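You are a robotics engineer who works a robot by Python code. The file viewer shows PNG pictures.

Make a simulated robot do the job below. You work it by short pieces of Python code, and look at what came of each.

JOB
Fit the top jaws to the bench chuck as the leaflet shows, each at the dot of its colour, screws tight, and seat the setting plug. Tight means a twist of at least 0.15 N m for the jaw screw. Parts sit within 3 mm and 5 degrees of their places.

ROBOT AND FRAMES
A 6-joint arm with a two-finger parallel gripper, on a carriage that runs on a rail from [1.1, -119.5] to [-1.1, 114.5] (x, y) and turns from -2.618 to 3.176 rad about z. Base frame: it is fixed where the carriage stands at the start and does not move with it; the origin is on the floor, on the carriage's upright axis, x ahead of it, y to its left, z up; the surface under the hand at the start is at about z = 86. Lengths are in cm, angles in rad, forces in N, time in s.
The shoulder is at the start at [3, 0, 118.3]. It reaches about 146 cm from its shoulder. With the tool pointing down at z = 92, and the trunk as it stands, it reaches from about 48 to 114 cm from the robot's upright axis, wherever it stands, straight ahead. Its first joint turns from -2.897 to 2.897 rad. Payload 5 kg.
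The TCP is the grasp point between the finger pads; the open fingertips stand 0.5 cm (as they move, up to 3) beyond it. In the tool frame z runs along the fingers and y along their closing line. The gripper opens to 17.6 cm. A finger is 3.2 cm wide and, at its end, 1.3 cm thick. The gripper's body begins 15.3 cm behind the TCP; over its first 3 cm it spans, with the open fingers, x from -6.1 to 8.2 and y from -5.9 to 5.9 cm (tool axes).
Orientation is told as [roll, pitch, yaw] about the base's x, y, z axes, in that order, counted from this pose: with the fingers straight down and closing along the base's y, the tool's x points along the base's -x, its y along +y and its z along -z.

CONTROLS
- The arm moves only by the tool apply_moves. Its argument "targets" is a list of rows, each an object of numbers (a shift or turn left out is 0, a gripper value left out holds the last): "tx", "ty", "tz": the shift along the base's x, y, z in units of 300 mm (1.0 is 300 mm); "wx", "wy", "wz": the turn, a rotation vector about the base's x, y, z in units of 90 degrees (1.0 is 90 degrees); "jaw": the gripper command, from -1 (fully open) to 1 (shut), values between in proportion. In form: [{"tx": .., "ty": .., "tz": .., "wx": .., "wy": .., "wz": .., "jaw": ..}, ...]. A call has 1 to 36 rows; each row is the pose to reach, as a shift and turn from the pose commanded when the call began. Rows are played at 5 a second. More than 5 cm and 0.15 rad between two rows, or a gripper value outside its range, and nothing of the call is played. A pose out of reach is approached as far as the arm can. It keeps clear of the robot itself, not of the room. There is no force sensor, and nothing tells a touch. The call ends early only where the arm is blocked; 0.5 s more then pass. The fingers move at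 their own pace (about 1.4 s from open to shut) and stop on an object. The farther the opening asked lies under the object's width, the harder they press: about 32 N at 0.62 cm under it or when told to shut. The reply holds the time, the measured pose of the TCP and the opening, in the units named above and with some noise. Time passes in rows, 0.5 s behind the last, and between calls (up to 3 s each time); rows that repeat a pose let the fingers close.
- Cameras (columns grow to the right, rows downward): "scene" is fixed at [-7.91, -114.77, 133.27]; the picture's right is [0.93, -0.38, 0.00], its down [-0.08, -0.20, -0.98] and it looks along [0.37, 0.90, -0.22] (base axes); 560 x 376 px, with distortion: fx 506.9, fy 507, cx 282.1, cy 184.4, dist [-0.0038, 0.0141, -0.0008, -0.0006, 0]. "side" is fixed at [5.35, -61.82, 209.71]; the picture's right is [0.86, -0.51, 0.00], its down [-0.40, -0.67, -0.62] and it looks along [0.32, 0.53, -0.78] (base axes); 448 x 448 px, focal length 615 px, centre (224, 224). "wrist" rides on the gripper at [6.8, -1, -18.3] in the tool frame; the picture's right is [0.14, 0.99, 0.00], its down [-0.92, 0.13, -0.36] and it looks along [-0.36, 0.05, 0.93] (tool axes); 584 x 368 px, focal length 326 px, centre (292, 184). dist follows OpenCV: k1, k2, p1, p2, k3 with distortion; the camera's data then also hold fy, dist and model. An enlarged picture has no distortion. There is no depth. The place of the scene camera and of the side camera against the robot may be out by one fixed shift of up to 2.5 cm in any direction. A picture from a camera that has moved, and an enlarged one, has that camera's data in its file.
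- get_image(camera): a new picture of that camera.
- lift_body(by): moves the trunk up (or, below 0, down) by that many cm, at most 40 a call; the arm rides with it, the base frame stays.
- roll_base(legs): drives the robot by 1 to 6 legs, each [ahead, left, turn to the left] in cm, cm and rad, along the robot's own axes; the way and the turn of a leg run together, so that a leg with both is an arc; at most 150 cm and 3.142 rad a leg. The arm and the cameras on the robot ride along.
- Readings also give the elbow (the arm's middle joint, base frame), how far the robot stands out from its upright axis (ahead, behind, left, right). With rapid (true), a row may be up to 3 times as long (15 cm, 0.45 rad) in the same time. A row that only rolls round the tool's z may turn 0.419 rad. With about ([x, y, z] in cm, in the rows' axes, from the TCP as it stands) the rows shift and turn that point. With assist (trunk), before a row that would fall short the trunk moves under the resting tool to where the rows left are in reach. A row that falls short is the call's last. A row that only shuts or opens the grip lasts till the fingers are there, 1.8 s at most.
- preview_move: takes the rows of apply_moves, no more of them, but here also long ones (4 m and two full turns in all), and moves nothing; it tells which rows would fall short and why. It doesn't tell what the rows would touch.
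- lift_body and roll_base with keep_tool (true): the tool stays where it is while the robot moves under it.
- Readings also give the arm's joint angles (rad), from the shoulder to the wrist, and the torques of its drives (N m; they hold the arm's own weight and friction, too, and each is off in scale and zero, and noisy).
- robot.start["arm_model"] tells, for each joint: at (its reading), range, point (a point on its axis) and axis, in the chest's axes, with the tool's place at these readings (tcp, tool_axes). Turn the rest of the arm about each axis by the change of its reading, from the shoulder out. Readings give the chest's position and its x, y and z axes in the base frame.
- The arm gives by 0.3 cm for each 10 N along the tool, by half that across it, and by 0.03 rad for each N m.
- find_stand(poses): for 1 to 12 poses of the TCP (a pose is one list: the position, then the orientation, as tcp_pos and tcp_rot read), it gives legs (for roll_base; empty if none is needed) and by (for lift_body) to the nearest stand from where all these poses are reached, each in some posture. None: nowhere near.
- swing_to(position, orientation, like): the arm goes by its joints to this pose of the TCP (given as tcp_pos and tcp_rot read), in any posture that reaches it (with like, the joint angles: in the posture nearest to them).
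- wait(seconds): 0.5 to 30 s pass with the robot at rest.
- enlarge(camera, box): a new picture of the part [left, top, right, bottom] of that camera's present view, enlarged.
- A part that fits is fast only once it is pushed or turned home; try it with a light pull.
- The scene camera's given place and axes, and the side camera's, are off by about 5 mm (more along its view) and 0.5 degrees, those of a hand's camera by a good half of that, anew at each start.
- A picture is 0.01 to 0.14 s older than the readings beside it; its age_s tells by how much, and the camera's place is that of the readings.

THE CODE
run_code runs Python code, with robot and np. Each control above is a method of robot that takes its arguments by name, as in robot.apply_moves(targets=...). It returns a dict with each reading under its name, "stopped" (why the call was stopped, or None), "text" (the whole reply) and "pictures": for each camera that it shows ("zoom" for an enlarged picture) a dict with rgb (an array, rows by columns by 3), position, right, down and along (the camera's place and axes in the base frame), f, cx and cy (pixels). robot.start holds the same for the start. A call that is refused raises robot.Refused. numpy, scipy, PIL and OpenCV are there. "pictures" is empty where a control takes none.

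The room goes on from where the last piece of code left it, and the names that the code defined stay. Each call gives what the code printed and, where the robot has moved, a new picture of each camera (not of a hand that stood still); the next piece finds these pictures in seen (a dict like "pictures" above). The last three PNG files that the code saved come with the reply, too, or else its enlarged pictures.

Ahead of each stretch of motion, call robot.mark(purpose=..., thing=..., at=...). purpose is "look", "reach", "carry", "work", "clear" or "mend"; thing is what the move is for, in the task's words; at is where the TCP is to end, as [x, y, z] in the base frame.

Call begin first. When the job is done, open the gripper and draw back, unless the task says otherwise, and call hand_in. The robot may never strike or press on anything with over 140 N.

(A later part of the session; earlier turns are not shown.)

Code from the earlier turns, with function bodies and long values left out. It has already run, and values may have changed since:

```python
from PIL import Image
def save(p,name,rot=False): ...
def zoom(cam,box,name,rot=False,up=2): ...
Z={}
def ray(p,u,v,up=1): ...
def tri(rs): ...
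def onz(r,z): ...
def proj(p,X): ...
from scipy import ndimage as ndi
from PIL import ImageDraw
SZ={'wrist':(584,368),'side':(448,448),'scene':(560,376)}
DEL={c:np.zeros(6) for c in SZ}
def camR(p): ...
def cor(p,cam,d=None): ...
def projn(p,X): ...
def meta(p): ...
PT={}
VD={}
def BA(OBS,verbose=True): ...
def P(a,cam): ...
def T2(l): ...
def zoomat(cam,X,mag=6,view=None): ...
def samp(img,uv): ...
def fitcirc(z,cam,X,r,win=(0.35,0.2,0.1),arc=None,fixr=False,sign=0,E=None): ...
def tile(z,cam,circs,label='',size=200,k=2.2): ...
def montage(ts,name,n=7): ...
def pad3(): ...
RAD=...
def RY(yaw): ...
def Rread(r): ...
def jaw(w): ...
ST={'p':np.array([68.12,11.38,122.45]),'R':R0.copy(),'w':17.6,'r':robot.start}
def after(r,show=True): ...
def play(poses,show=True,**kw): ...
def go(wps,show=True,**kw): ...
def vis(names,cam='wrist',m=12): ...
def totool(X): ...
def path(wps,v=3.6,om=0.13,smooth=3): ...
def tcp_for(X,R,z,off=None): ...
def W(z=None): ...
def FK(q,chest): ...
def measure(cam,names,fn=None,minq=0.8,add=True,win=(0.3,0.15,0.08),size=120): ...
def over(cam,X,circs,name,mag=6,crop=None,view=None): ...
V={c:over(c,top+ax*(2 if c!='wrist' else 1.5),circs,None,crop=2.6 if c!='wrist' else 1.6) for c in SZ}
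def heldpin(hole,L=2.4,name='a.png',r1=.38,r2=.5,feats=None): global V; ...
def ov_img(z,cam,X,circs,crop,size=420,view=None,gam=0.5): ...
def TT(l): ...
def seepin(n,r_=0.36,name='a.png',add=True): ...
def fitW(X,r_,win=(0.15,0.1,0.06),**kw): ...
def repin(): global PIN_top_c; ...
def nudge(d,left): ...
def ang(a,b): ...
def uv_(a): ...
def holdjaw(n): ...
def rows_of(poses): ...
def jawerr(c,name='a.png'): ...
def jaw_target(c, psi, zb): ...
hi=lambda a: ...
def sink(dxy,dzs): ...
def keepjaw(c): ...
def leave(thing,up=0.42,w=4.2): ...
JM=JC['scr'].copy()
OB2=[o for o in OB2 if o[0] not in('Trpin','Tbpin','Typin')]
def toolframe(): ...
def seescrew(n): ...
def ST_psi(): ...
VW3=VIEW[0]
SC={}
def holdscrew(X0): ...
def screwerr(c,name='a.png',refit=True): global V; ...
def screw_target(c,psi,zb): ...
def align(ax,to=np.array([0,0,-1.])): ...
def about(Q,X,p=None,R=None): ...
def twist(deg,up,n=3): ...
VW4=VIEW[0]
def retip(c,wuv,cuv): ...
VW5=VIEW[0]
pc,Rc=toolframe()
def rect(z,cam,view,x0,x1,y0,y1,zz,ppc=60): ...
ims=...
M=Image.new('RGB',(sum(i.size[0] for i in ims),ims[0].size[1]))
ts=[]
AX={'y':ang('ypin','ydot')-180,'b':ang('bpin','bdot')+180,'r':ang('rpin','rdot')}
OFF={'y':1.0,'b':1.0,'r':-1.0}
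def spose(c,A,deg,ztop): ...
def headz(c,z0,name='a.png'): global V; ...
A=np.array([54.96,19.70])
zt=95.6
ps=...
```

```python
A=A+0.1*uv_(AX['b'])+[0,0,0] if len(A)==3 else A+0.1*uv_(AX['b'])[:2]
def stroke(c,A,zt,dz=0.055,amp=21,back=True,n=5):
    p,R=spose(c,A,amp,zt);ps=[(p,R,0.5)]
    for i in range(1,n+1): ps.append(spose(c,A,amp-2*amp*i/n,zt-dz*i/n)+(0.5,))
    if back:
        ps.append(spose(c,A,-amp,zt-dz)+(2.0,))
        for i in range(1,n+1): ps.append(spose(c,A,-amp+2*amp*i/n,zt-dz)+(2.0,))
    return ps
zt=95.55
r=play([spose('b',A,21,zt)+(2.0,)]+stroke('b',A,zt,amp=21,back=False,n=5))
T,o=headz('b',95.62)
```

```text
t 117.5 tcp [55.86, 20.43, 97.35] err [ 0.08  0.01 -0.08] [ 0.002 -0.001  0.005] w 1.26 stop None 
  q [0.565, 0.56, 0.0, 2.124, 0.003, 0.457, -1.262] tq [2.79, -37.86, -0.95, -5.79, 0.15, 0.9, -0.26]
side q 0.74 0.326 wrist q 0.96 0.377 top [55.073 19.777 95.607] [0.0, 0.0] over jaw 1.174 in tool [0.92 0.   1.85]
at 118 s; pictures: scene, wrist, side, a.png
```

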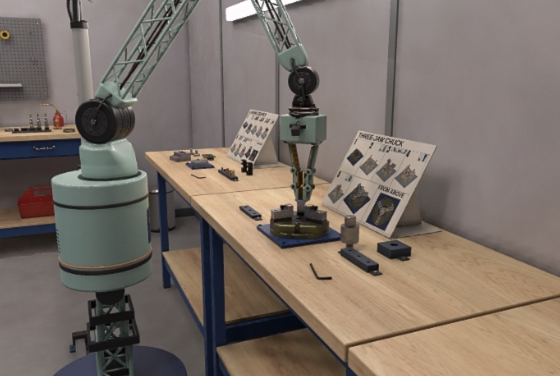

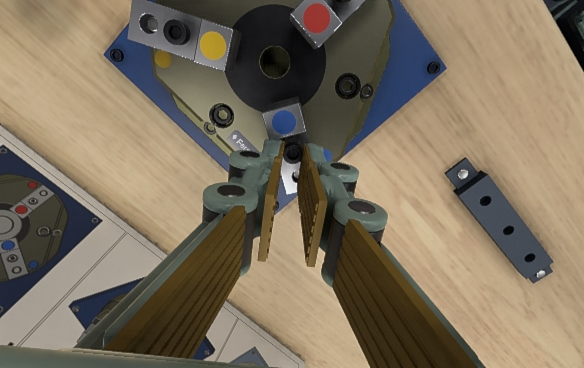

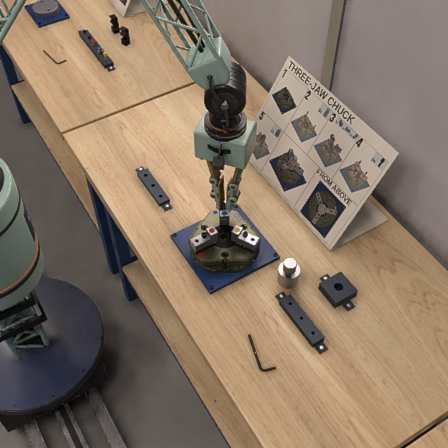

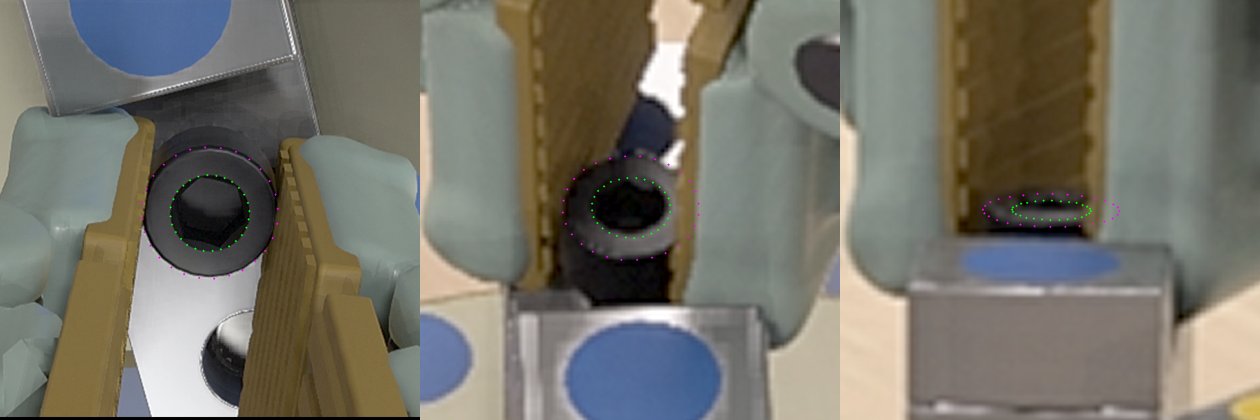

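```python
def swings(c,A,zt,k,dz=0.055,zmin=-1,amp=21,n=5,a0=None):
    ps=[];a0=-amp if a0 is None else a0
    for j in range(k):
        if a0<amp-1:
            ps.append(spose(c,A,a0,zt)+(2.0,))
            for i in range(1,n+1): ps.append(spose(c,A,a0+(amp-a0)*i/n,zt)+(2.0,))
        ps.append(spose(c,A,amp,zt)+(0.5,));z1=max(zt-dz,zmin)
        for i in range(1,n+1): ps.append(spose(c,A,amp-2*amp*i/n,zt+(z1-zt)*i/n)+(0.5,))
        zt=z1;a0=-amp
    return ps,zt
zt=95.495
ps,zt=swings('b',A,zt,3);r=play(ps)
T,o=headz('b',95.43)
```

```text
t 128.7 tcp [55.73, 20.5, 97.3] err [-0.05  0.08  0.04] [ 0.002 -0.001 -0.005] w 1.26 stop None 
  q [0.565, 0.56, 0.0, 2.128, 0.003, 0.452, -1.253] tq [0.08, -40.57, 2.57, -7.68, 0.62, 0.0, -0.43]
side q 0.72 0.324 wrist q 0.97 0.379 top [55.075 19.779 95.574] [0.0, 0.0] over jaw 1.133 in tool [0.9  0.01 1.79]
at 129 s; pictures: scene, wrist, side, a.png
```

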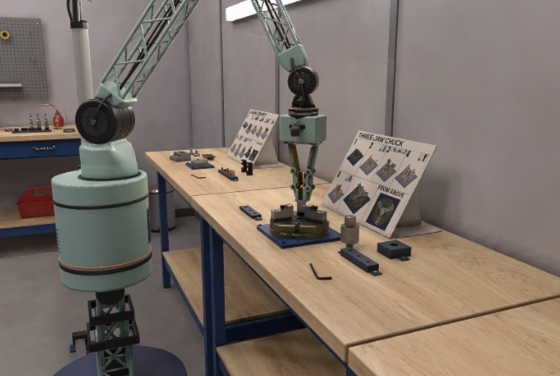

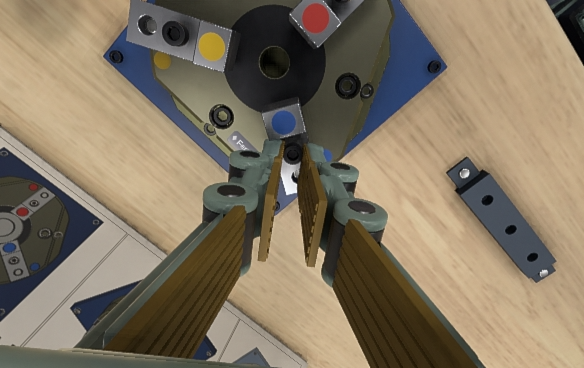

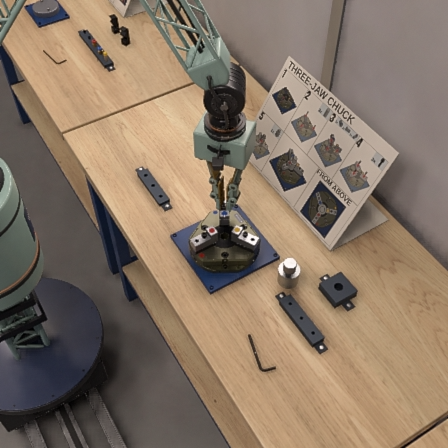

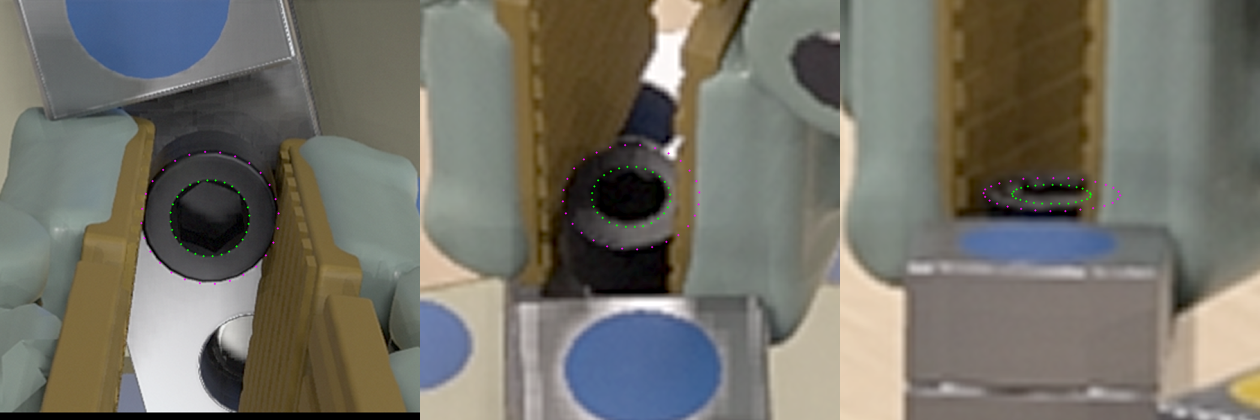

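```python
INW={'b':ang('bpin','bdot'),'r':ang('rpin','rdot'),'y':ang('ypin','ydot')}
RPSI={'b':INW['b']+90,'r':INW['r']+90,'y':INW['y']-90}
WR=4.6
def rpose(c,S,gap,t,zt):
    a=uv_(INW[c]);tt=uv_(INW[c]+90)
    return np.array([S[0],S[1],zt])+a*(-0.65-gap+WR/2)+tt*t,RY(RPSI[c]),WR
jt=PT['bscr'][2]+2.2;print(jt,RPSI)
S=np.array([55.0,19.70]);zr=jt+0.3+2.72
g,R,_=rpose('b',S,0.35,-1.25,zr)
robot.mark(purpose='work',thing='blue jaw screw',at=g.round(1).tolist())
p0=ST['p']+[0,0,0.05]
ps=[(p0,ST['R'],2.0)];play(ps,show=False)
r=go([(p0+[0,0,2.2],None,None,1.5),(g+[0,0,2.0],R,WR),(g,None,None,1.0)],smooth=2,om=0.145)
def look_roll(c,z0,name='a.png'):
    o=measure('wrist',vis(RAD));BA(OB2,False)
    X=np.array([*PT[c+'scr'][:2],PT[c+'scr'][2]+2.2+z0])
    Yw,rw,qw=fitW(X,0.375,(0.15,0.08,0.05),sign=1)
    pc,Rc=toolframe();o=ST['R'].T@(Yw-(pc+Rc@JM))+[-0.05,0,1.1]
    print('q',round(qw,2),'head in tool',o.round(2),'gap',round(ST['r']['grip_width']/2-abs(o[1])-.65,2),'world',Yw.round(2))
    global V
    V={cam:over(cam,X,[(X,.65),(X-[0,0,z0],.65)],None,crop=2.4 if cam!='wrist' else 2.0) for cam in SZ};montage([V[k][0].resize((480,480)) for k in SZ],name,3)
    return o
o=look_roll('b',1.19)
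```

```text
94.4408646181738 {'b': -29.443370162720356, 'r': 90.55535395538097, 'y': 30.561028830031105}
t 132.7 tcp [53.45, 19.18, 97.55] err [ 0.18 -0.    0.09] [ 0.003 -0.003 -0.   ] w 4.61 stop None 
  q [0.606, 0.546, 0.0, 2.154, 0.007, 0.442, -0.099] tq [2.54, -39.16, -0.08, -6.3, -0.03, -0.16, -0.24]
q 1.0 head in tool [-1.2   1.51  2.02] gap 0.15 world [55.07 19.8  95.64]
at 133 s; pictures: scene, wrist, side, a.png
```

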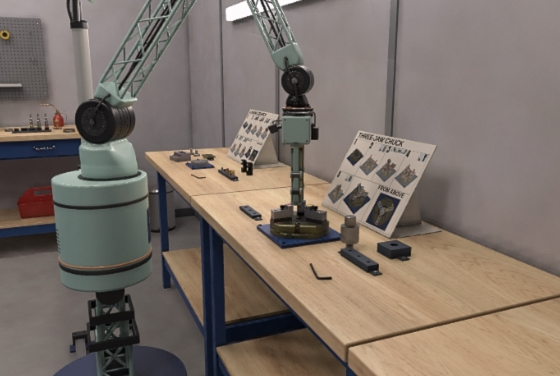

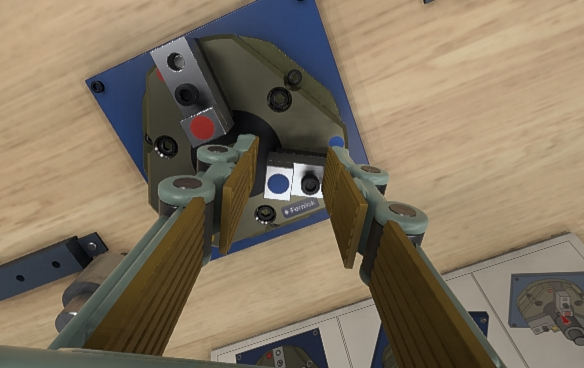

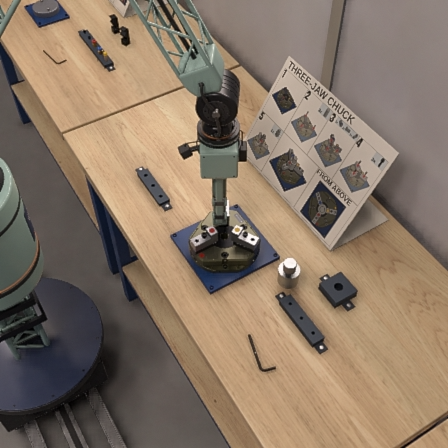

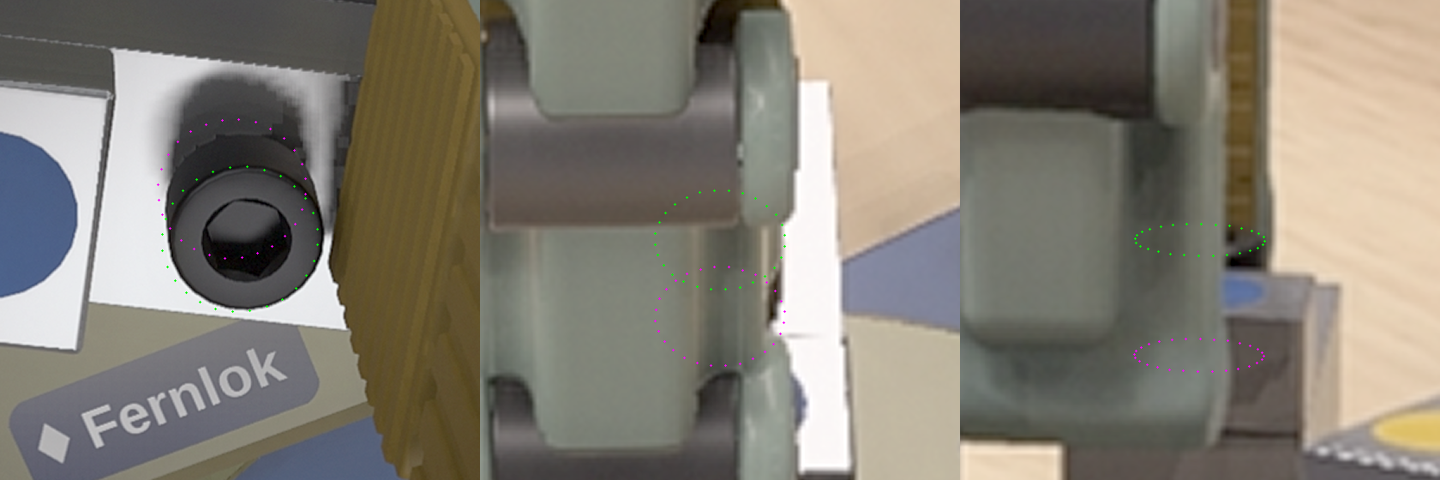

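```python
def hexview(c,z0,size=300):
    o=measure('wrist',vis(RAD));BA(OB2,False)
    X=np.array([*PT[c+'scr'][:2],PT[c+'scr'][2]+2.2+z0]);Y,rw,qw=fitW(X,0.375,(0.15,0.08,0.05),sign=1)
    z=zoomat('wrist',X);p=W(z);s=np.linspace(-.8,.8,size);gx,gy=np.meshgrid(s,-s)
    im=samp(np.asarray(z['rgb'],float),projn(p,np.stack([Y[0]+gx,Y[1]+gy,0*gx+Y[2]],-1).reshape(-1,3)).reshape(size,size,2))
    g=im.mean(2);g=np.clip(g/np.percentile(g[np.hypot(gx,gy)<.6],98),0,1)**.5
    th=np.linspace(0,2*np.pi,360,endpoint=False);Dv=np.stack([np.cos(th),np.sin(th)],1)
    def S_(r): return ndi.map_coordinates(g,[(0.8-r*Dv[:,1])*(size-1)/1.6,(0.8+r*Dv[:,0])*(size-1)/1.6],order=1)
    sc=[]
    for a in range(60):
        ph=(np.degrees(th)-a)%60-30;rr=0.315/np.cos(np.radians(ph));m=abs(ph)<20
        sc.append(np.abs(S_(rr+.015)-S_(rr-.015))[m].mean())
    a=int(np.argmax(ndi.gaussian_filter1d(np.array(sc),1.5,mode='wrap')))
    I=Image.fromarray((g*255).astype(np.uint8)).convert('RGB');d=ImageDraw.Draw(I)
    for k in range(6):
        u=uv_(a+60*k);d.line([size/2+u[0]*size*.27,size/2-u[1]*size*.27,size/2+u[0]*size*.33,size/2-u[1]*size*.33],fill=(255,0,0))
    d.text((2,2),f'{c} {a}',fill=(0,255,0));HEX.append(I);return a
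HEX=[]
print(hexview('b',1.19))
S=S-0.2*uv_(INW['b'])[:2];zr-=0.2   # so that the commanded gap is the true one
r=play([rpose('b',S,-0.05,-1.25,zr),rpose('b',S,-0.17,-1.25,zr),rpose('b',S,-0.17,-0.9,zr)])
print(hexview('b',1.19));o=look_roll('b',1.19);montage(HEX,'b.png')
```

```text
40
t 133.5 tcp [53.45, 18.81, 97.27] err [0.03 0.08 0.01] [ 0.005 -0.004  0.002] w 4.64 stop None 
  q [0.611, 0.553, 0.0, 2.149, 0.012, 0.442, -0.11] tq [1.95, -38.17, 2.19, -5.87, 0.2, -0.53, -0.59]
10
q 1.0 head in tool [-1.03  1.72  1.83] gap -0.05 world [55.08 19.83 95.64]
at 134 s; pictures: scene, wrist, side, a.png, b.png
```

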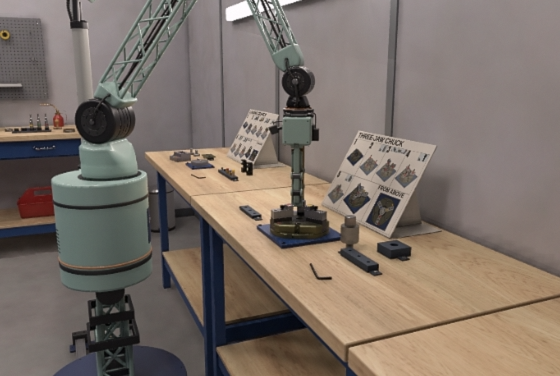

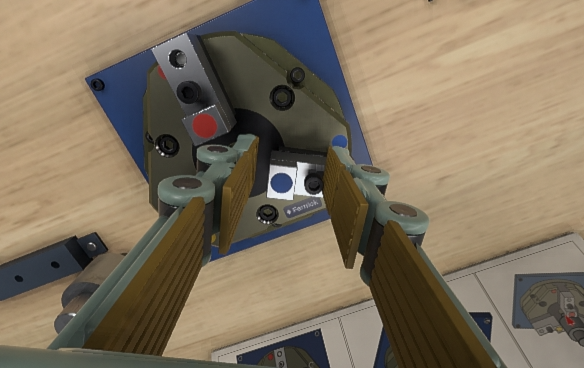

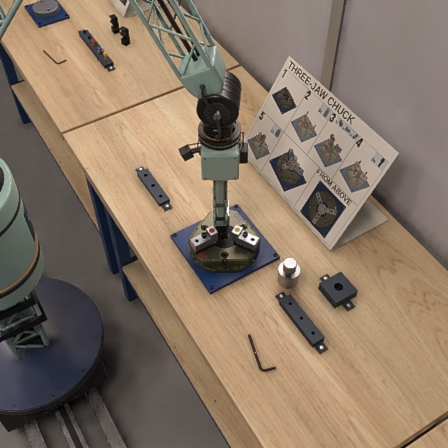

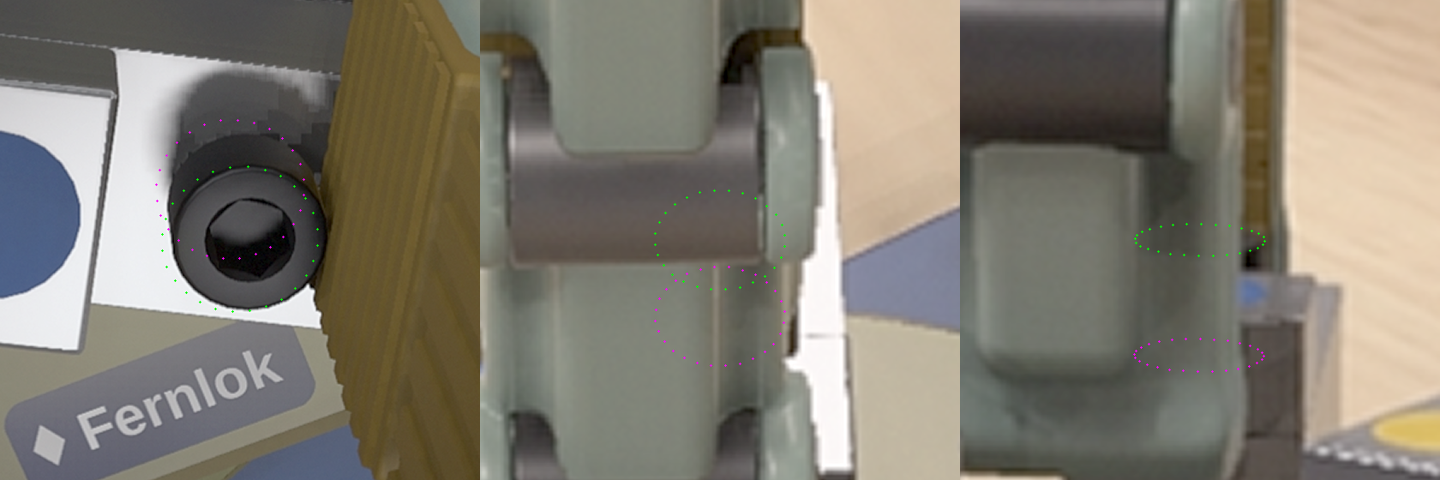

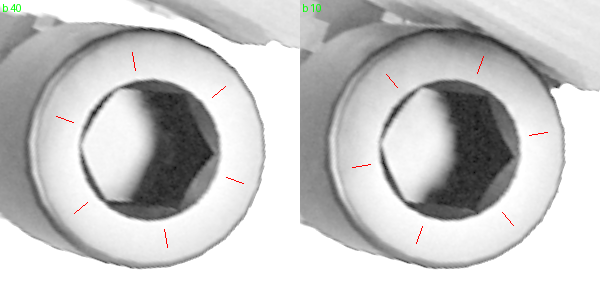

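```python
r=play([rpose('b',S,-0.19,-0.7,zr),rpose('b',S,-0.19,-0.5,zr)])
print(hexview('b',1.19));o=look_roll('b',1.19);montage(HEX,'b.png')
```

```text
t 134.2 tcp [54.01, 18.55, 97.3] err [0.25 0.03 0.04] [ 0.006 -0.002  0.002] w 4.61 stop None 
  q [0.609, 0.557, 0.0, 2.14, 0.01, 0.447, -0.106] tq [1.65, -38.97, 0.67, -8.54, 0.05, -0.19, -0.28]
2
q 1.0 head in tool [-0.54  1.7   1.71] gap -0.04 world [55.06 19.77 95.61]
at 134 s; pictures: scene, wrist, side, a.png, b.png
```

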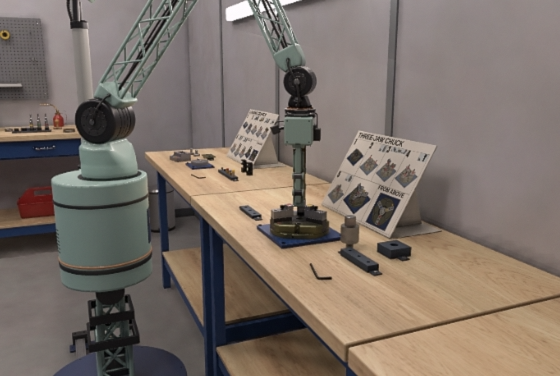

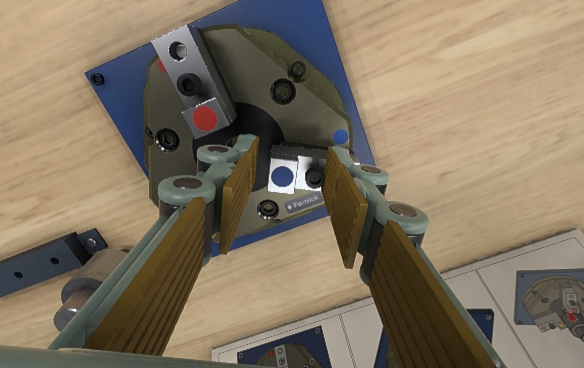

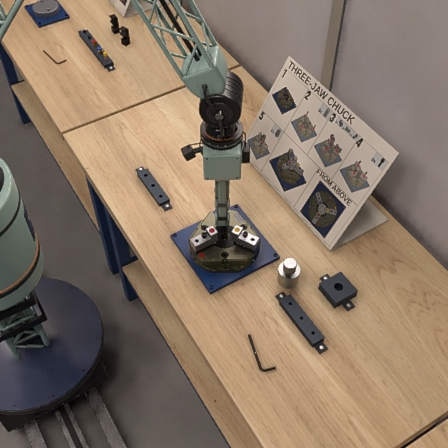

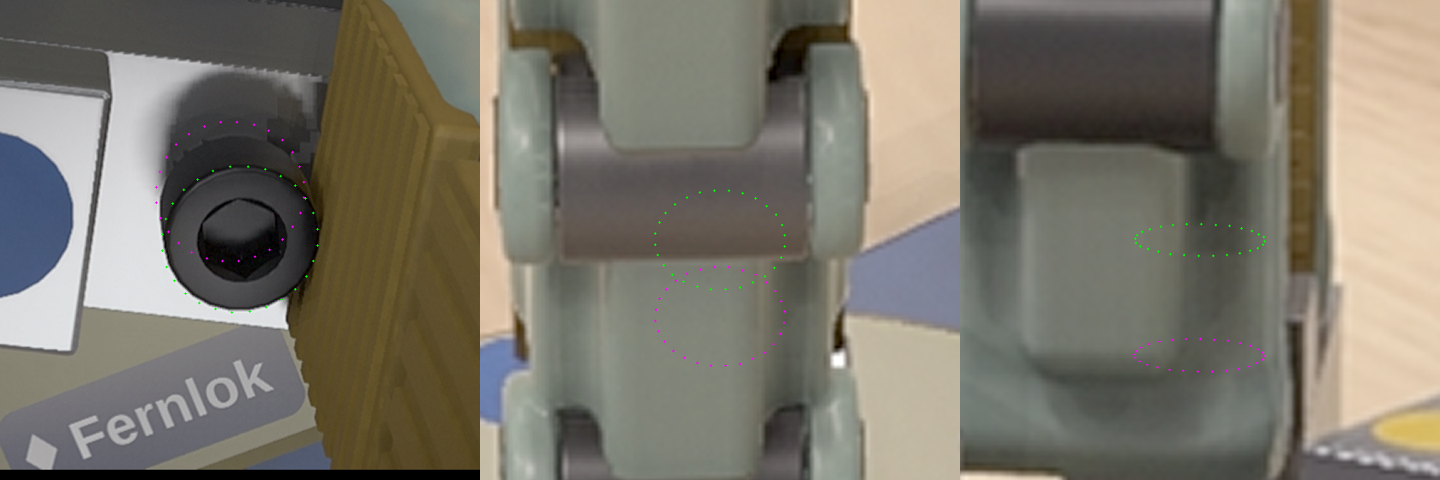

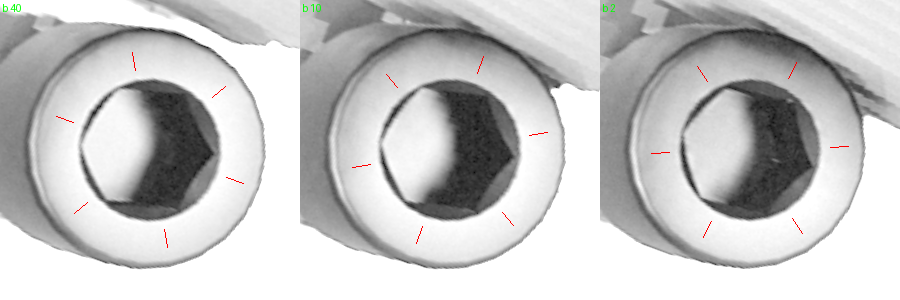

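```python
r=play([rpose('b',S,-0.36,-0.5,zr),rpose('b',S,-0.36,-0.3,zr),rpose('b',S,-0.36,-0.1,zr)])
print(hexview('b',1.19));o=look_roll('b',1.19);montage(HEX,'b.png')
```

```text
t 135.1 tcp [54.09, 18.41, 97.36] err [0.07 0.24 0.1 ] [ 0.006 -0.003  0.002] w 4.68 stop None 
  q [0.609, 0.56, 0.0, 2.131, 0.014, 0.454, -0.11] tq [4.45, -39.63, 0.21, -7.84, -0.19, -1.14, -0.3]
2
q 1.0 head in tool [-0.27  1.73  1.73] gap -0.04 world [55.07 19.76 95.58]
at 135 s; pictures: scene, wrist, side, a.png, b.png
```

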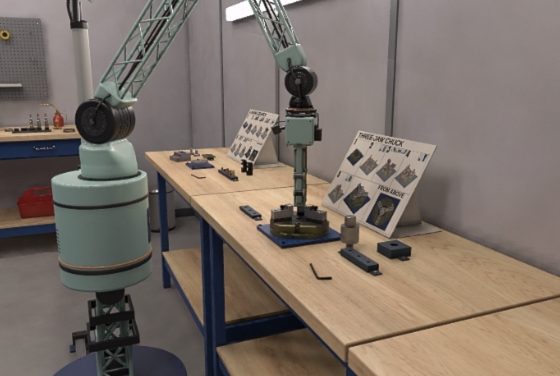

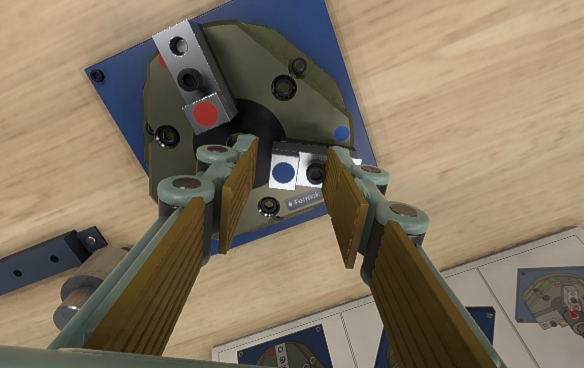

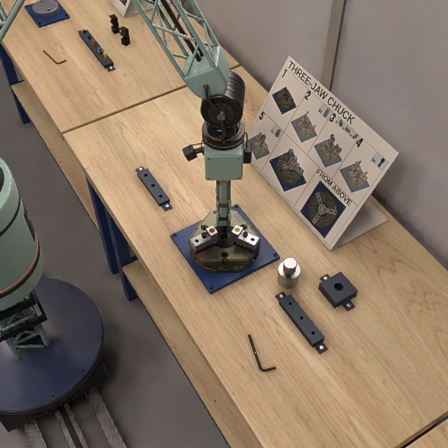

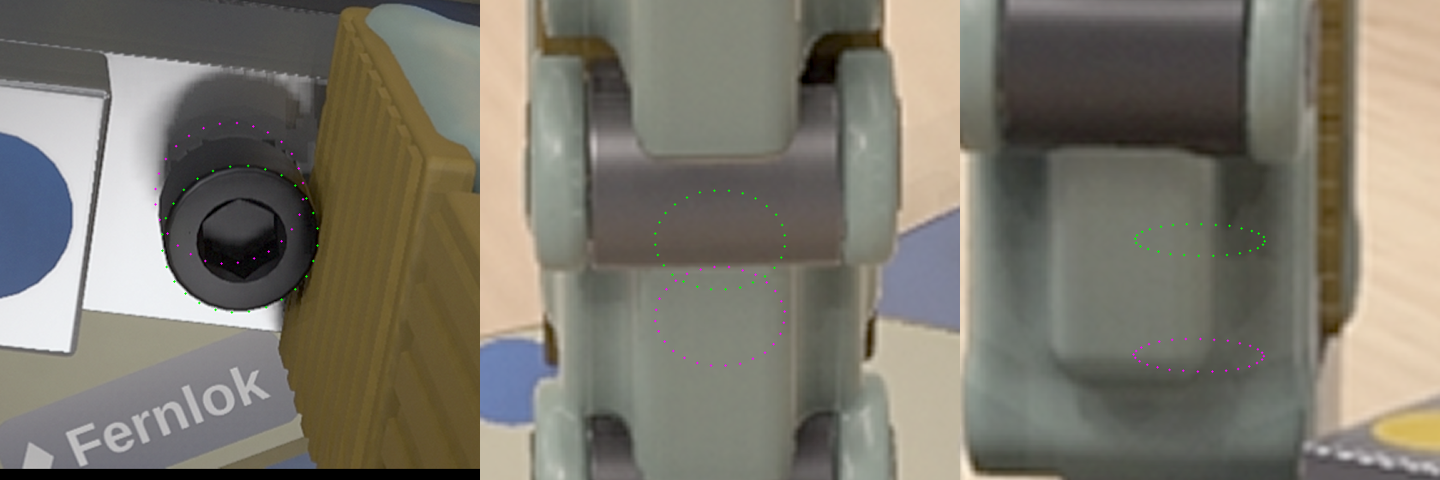

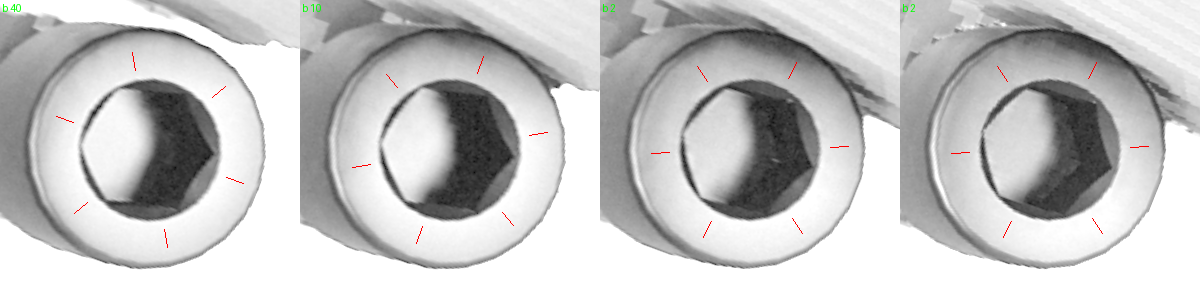

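```python
r=play([rpose('b',S,-0.6,-0.1,zr),rpose('b',S,-0.8,-0.1,zr),rpose('b',S,-0.8,0.15,zr),rpose('b',S,-0.8,0.4,zr)])
print(hexview('b',1.19));o=look_roll('b',1.19);montage(HEX[-3:],'b.png')
```

```text
t 136.2 tcp [54.18, 18.09, 97.23] err [-0.06  0.55 -0.03] [ 0.014 -0.003  0.005] w 4.88 stop None 
  q [0.618, 0.564, 0.0, 2.122, 0.03, 0.463, -0.136] tq [10.81, -41.79, -0.86, -11.14, -1.6, -3.15, -0.02]
26
q 1.0 head in tool [-0.    1.89  1.7 ] gap -0.1 world [55.05 19.77 95.52]
at 136 s; pictures: scene, wrist, side, a.png, b.png
```

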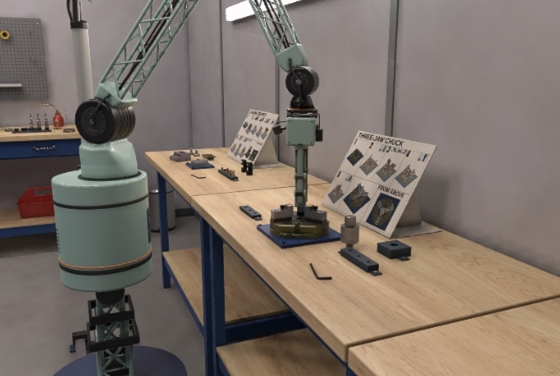

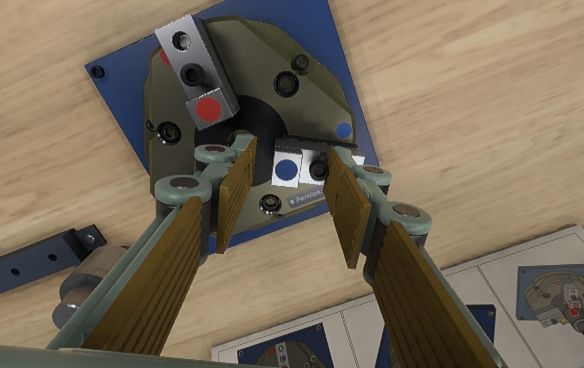

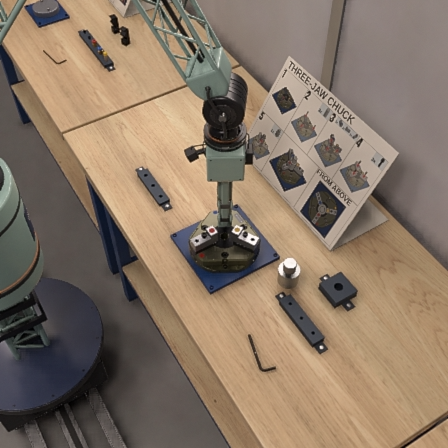

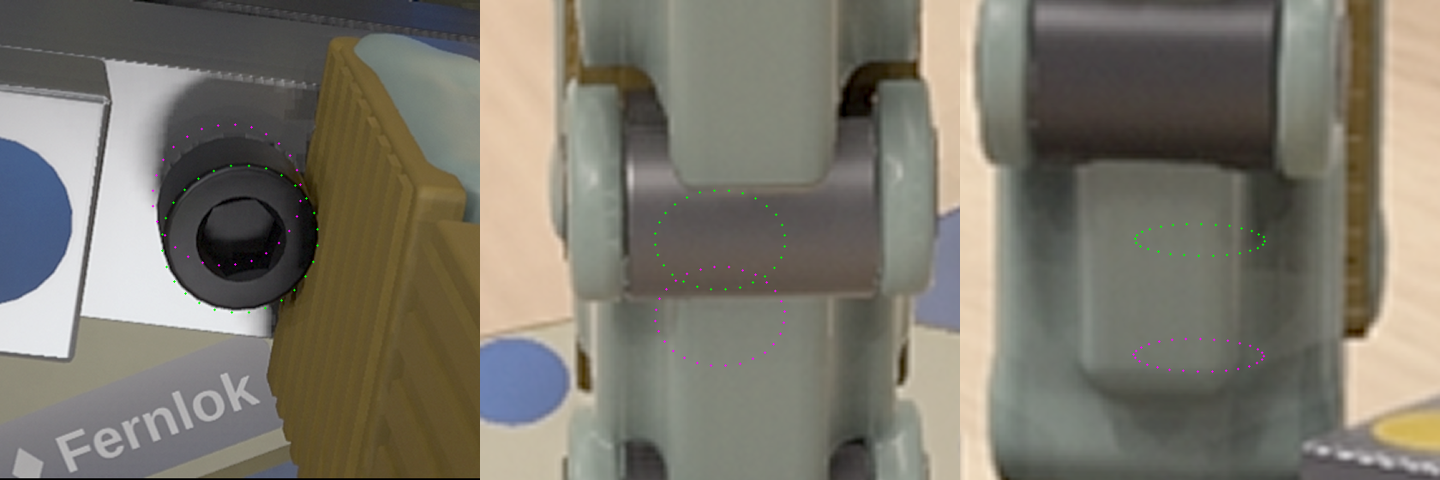

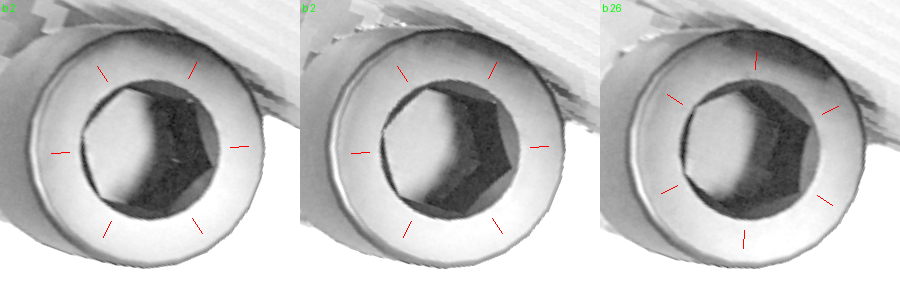

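```python
r=play([rpose('b',S,-0.85,t,zr) for t in(0.8,1.15,1.45)])
print(hexview('b',1.17));o=look_roll('b',1.17);montage(HEX[-2:],'b.png')
```

```text
t 137.3 tcp [55.19, 17.5, 97.18] err [ 0.06  0.52 -0.08] [ 0.016 -0.004  0.001] w 4.88 stop None 
  q [0.614, 0.574, 0.0, 2.096, 0.03, 0.48, -0.126] tq [10.98, -44.27, 0.27, -10.61, -1.69, -1.97, -0.57]
32
q 0.85 head in tool [1.2  1.87 1.71] gap -0.08 world [55.05 19.76 95.47]
at 137 s; pictures: scene, wrist, side, a.png, b.png
```

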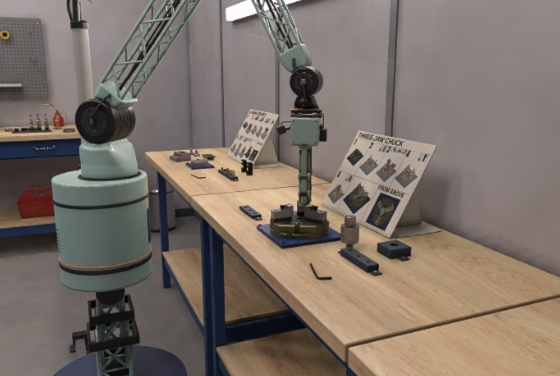

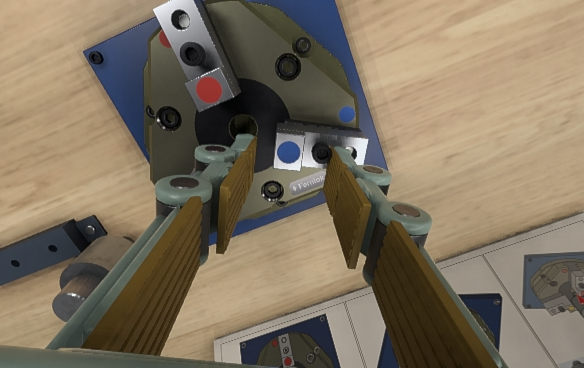

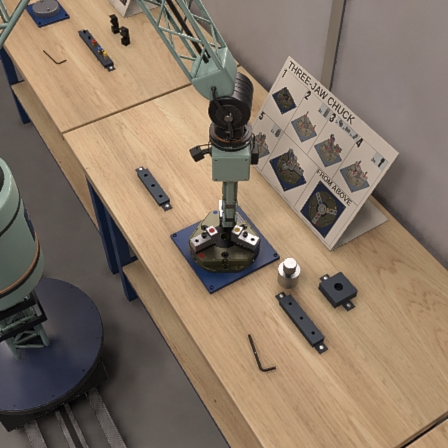

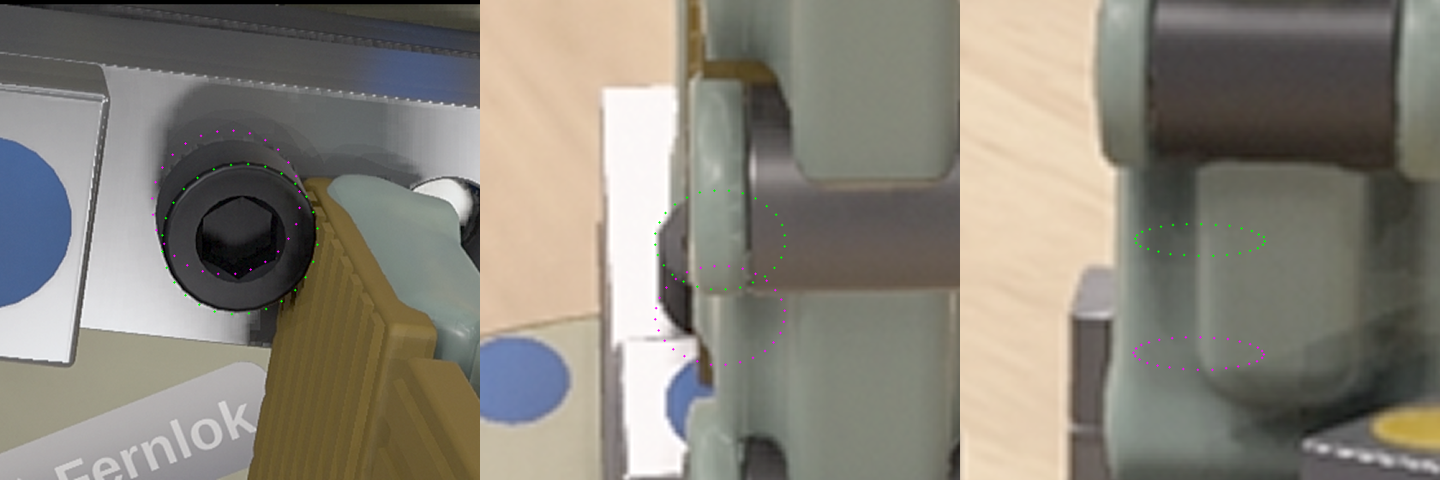

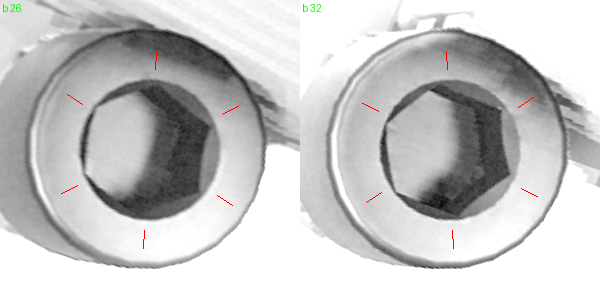

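```python
def rolls(c,S,zr,k,first=True):
    ps=[]
    for j in range(k):
        if first or j: ps+=[rpose(c,S,*x,zr) for x in((-0.2,1.35),(0.45,1.15),(0.45,-0.2),(0.35,-1.25))]
        ps+=[rpose(c,S,*x,zr) for x in((-0.35,-1.25),(-0.88,-1.1),(-0.88,-0.5),(-0.88,0.15),(-0.88,0.8),(-0.88,1.45))]
    return ps
zr+=0.1
r=play(rolls('b',S,zr,3))
print(hexview('b',0.95));o=look_roll('b',0.95);montage(HEX[-2:],'b.png')
```

```text
t 143.9 tcp [55.31, 17.46, 97.34] err [ 0.19  0.5  -0.02] [ 0.01  -0.005 -0.006] w 4.91 stop None 
  q [0.614, 0.572, 0.0, 2.096, 0.028, 0.476, -0.12] tq [12.1, -41.72, -0.28, -9.98, -2.09, -1.92, -0.31]
26
q 0.92 head in tool [1.27 1.9  2.04] gap -0.1 world [55.07 19.76 95.27]
at 144 s; pictures: scene, wrist, side, a.png, b.png
```

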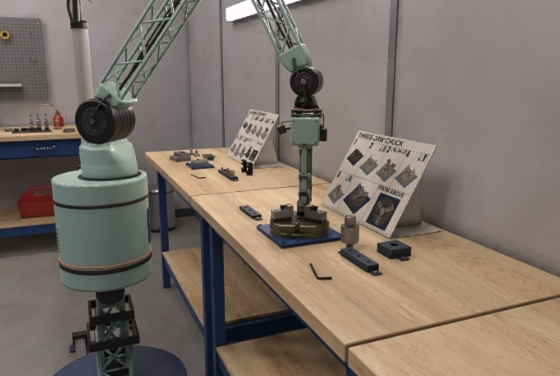

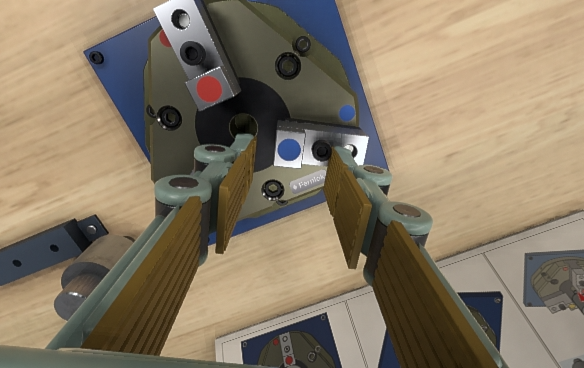

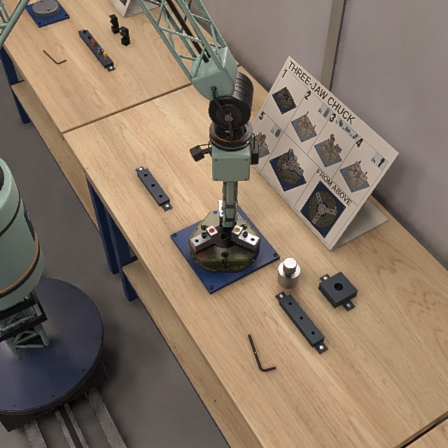

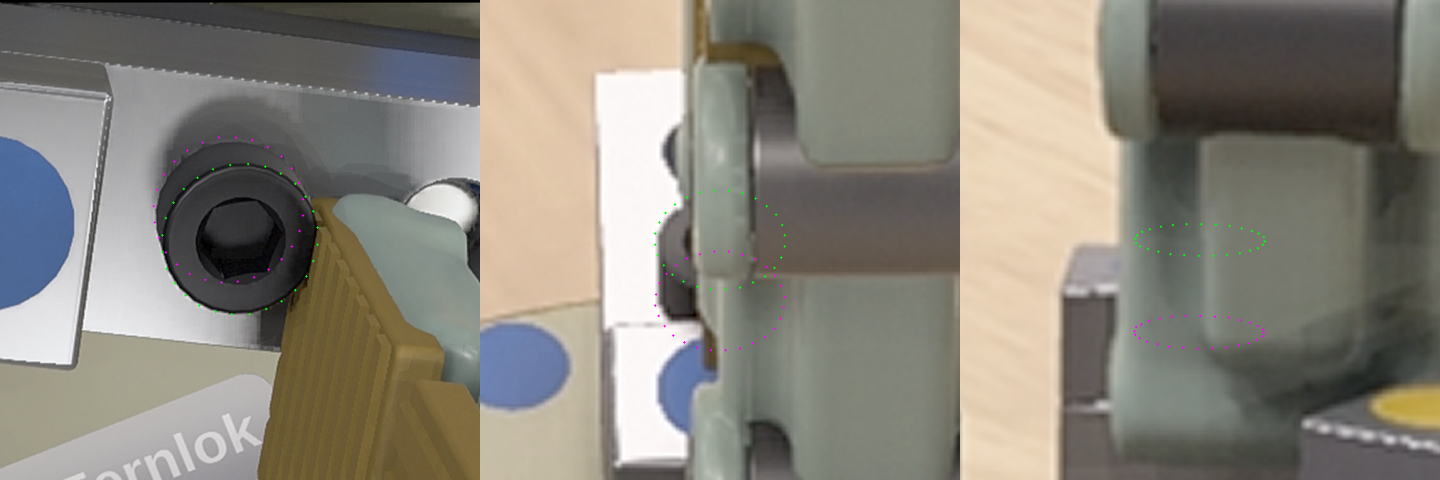

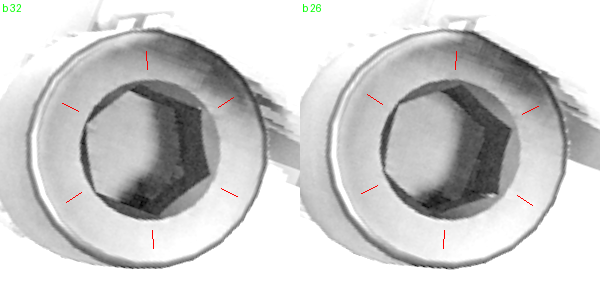

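```python
r=play(rolls('b',S,zr,2))
print(hexview('b',0.8));o=look_roll('b',0.8);montage(HEX[-2:],'b.png')
```

```text
t 148.3 tcp [55.1, 17.61, 97.23] err [-0.02  0.65 -0.13] [0.017 0.004 0.003] w 4.91 stop None 
  q [0.614, 0.574, 0.0, 2.093, 0.028, 0.487, -0.129] tq [12.56, -42.53, -1.41, -12.29, -2.03, -3.21, -0.41]
19
q 0.93 head in tool [1.06 1.87 2.14] gap -0.06 world [55.07 19.75 95.07]
at 148 s; pictures: scene, wrist, side, a.png, b.png
```

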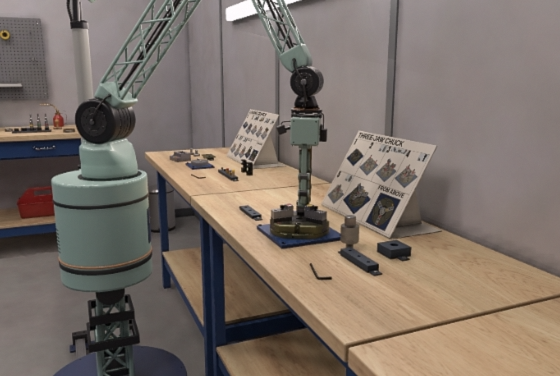

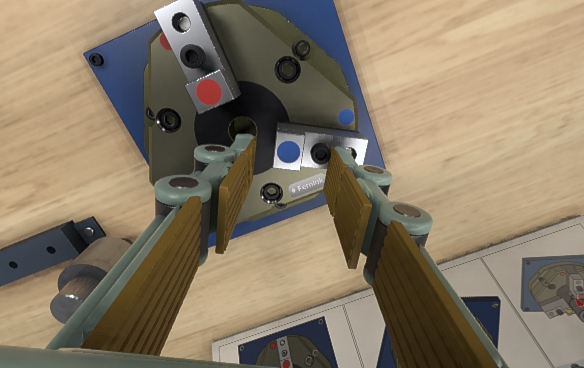

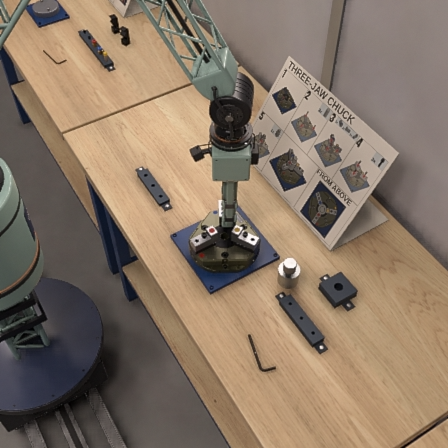

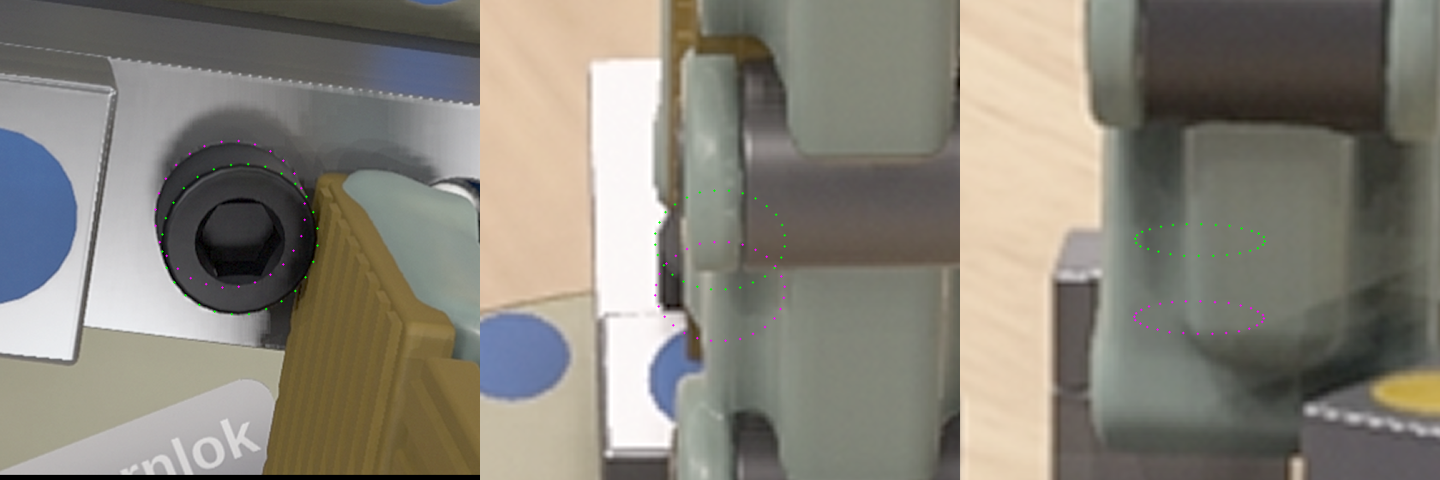

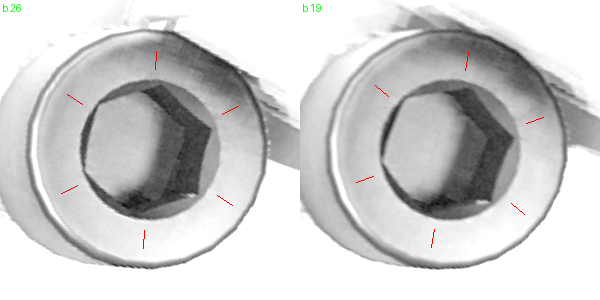

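```python
AX['b']=INW['b'];OFF['b']=-1.0
A=np.array([55.02,19.80]);zt=95.22
g,R=spose('b',A,20,zt)
robot.mark(purpose='work',thing='blue jaw screw',at=g.round(1).tolist())
p1=rpose('b',S,0.4,1.1,zr)[0]
r=go([(p1,None,None,0.8),(p1+[0,0,2.1],None,None,1.5),(g+[0,0,2.2],R,2.2),(g,None,None,1.0)],smooth=1.5,om=0.145)
HEX=[];hexview('b',0.8);o=look_roll('b',0.8);montage(HEX,'b.png')
```

```text
t 152.0 tcp [55.21, 20.81, 97.2] err [0.03 0.02 0.05] [0.    0.001 0.005] w 2.26 stop None 
  q [0.564, 0.557, 0.0, 2.14, -0.003, 0.447, 1.171] tq [2.24, -39.22, -0.05, -5.84, 0.14, -0.3, -0.22]
q 0.81 head in tool [-1.07  0.03  2.13] gap 0.45 world [55.05 19.76 95.08]
at 152 s; pictures: scene, wrist, side, a.png, b.png
```

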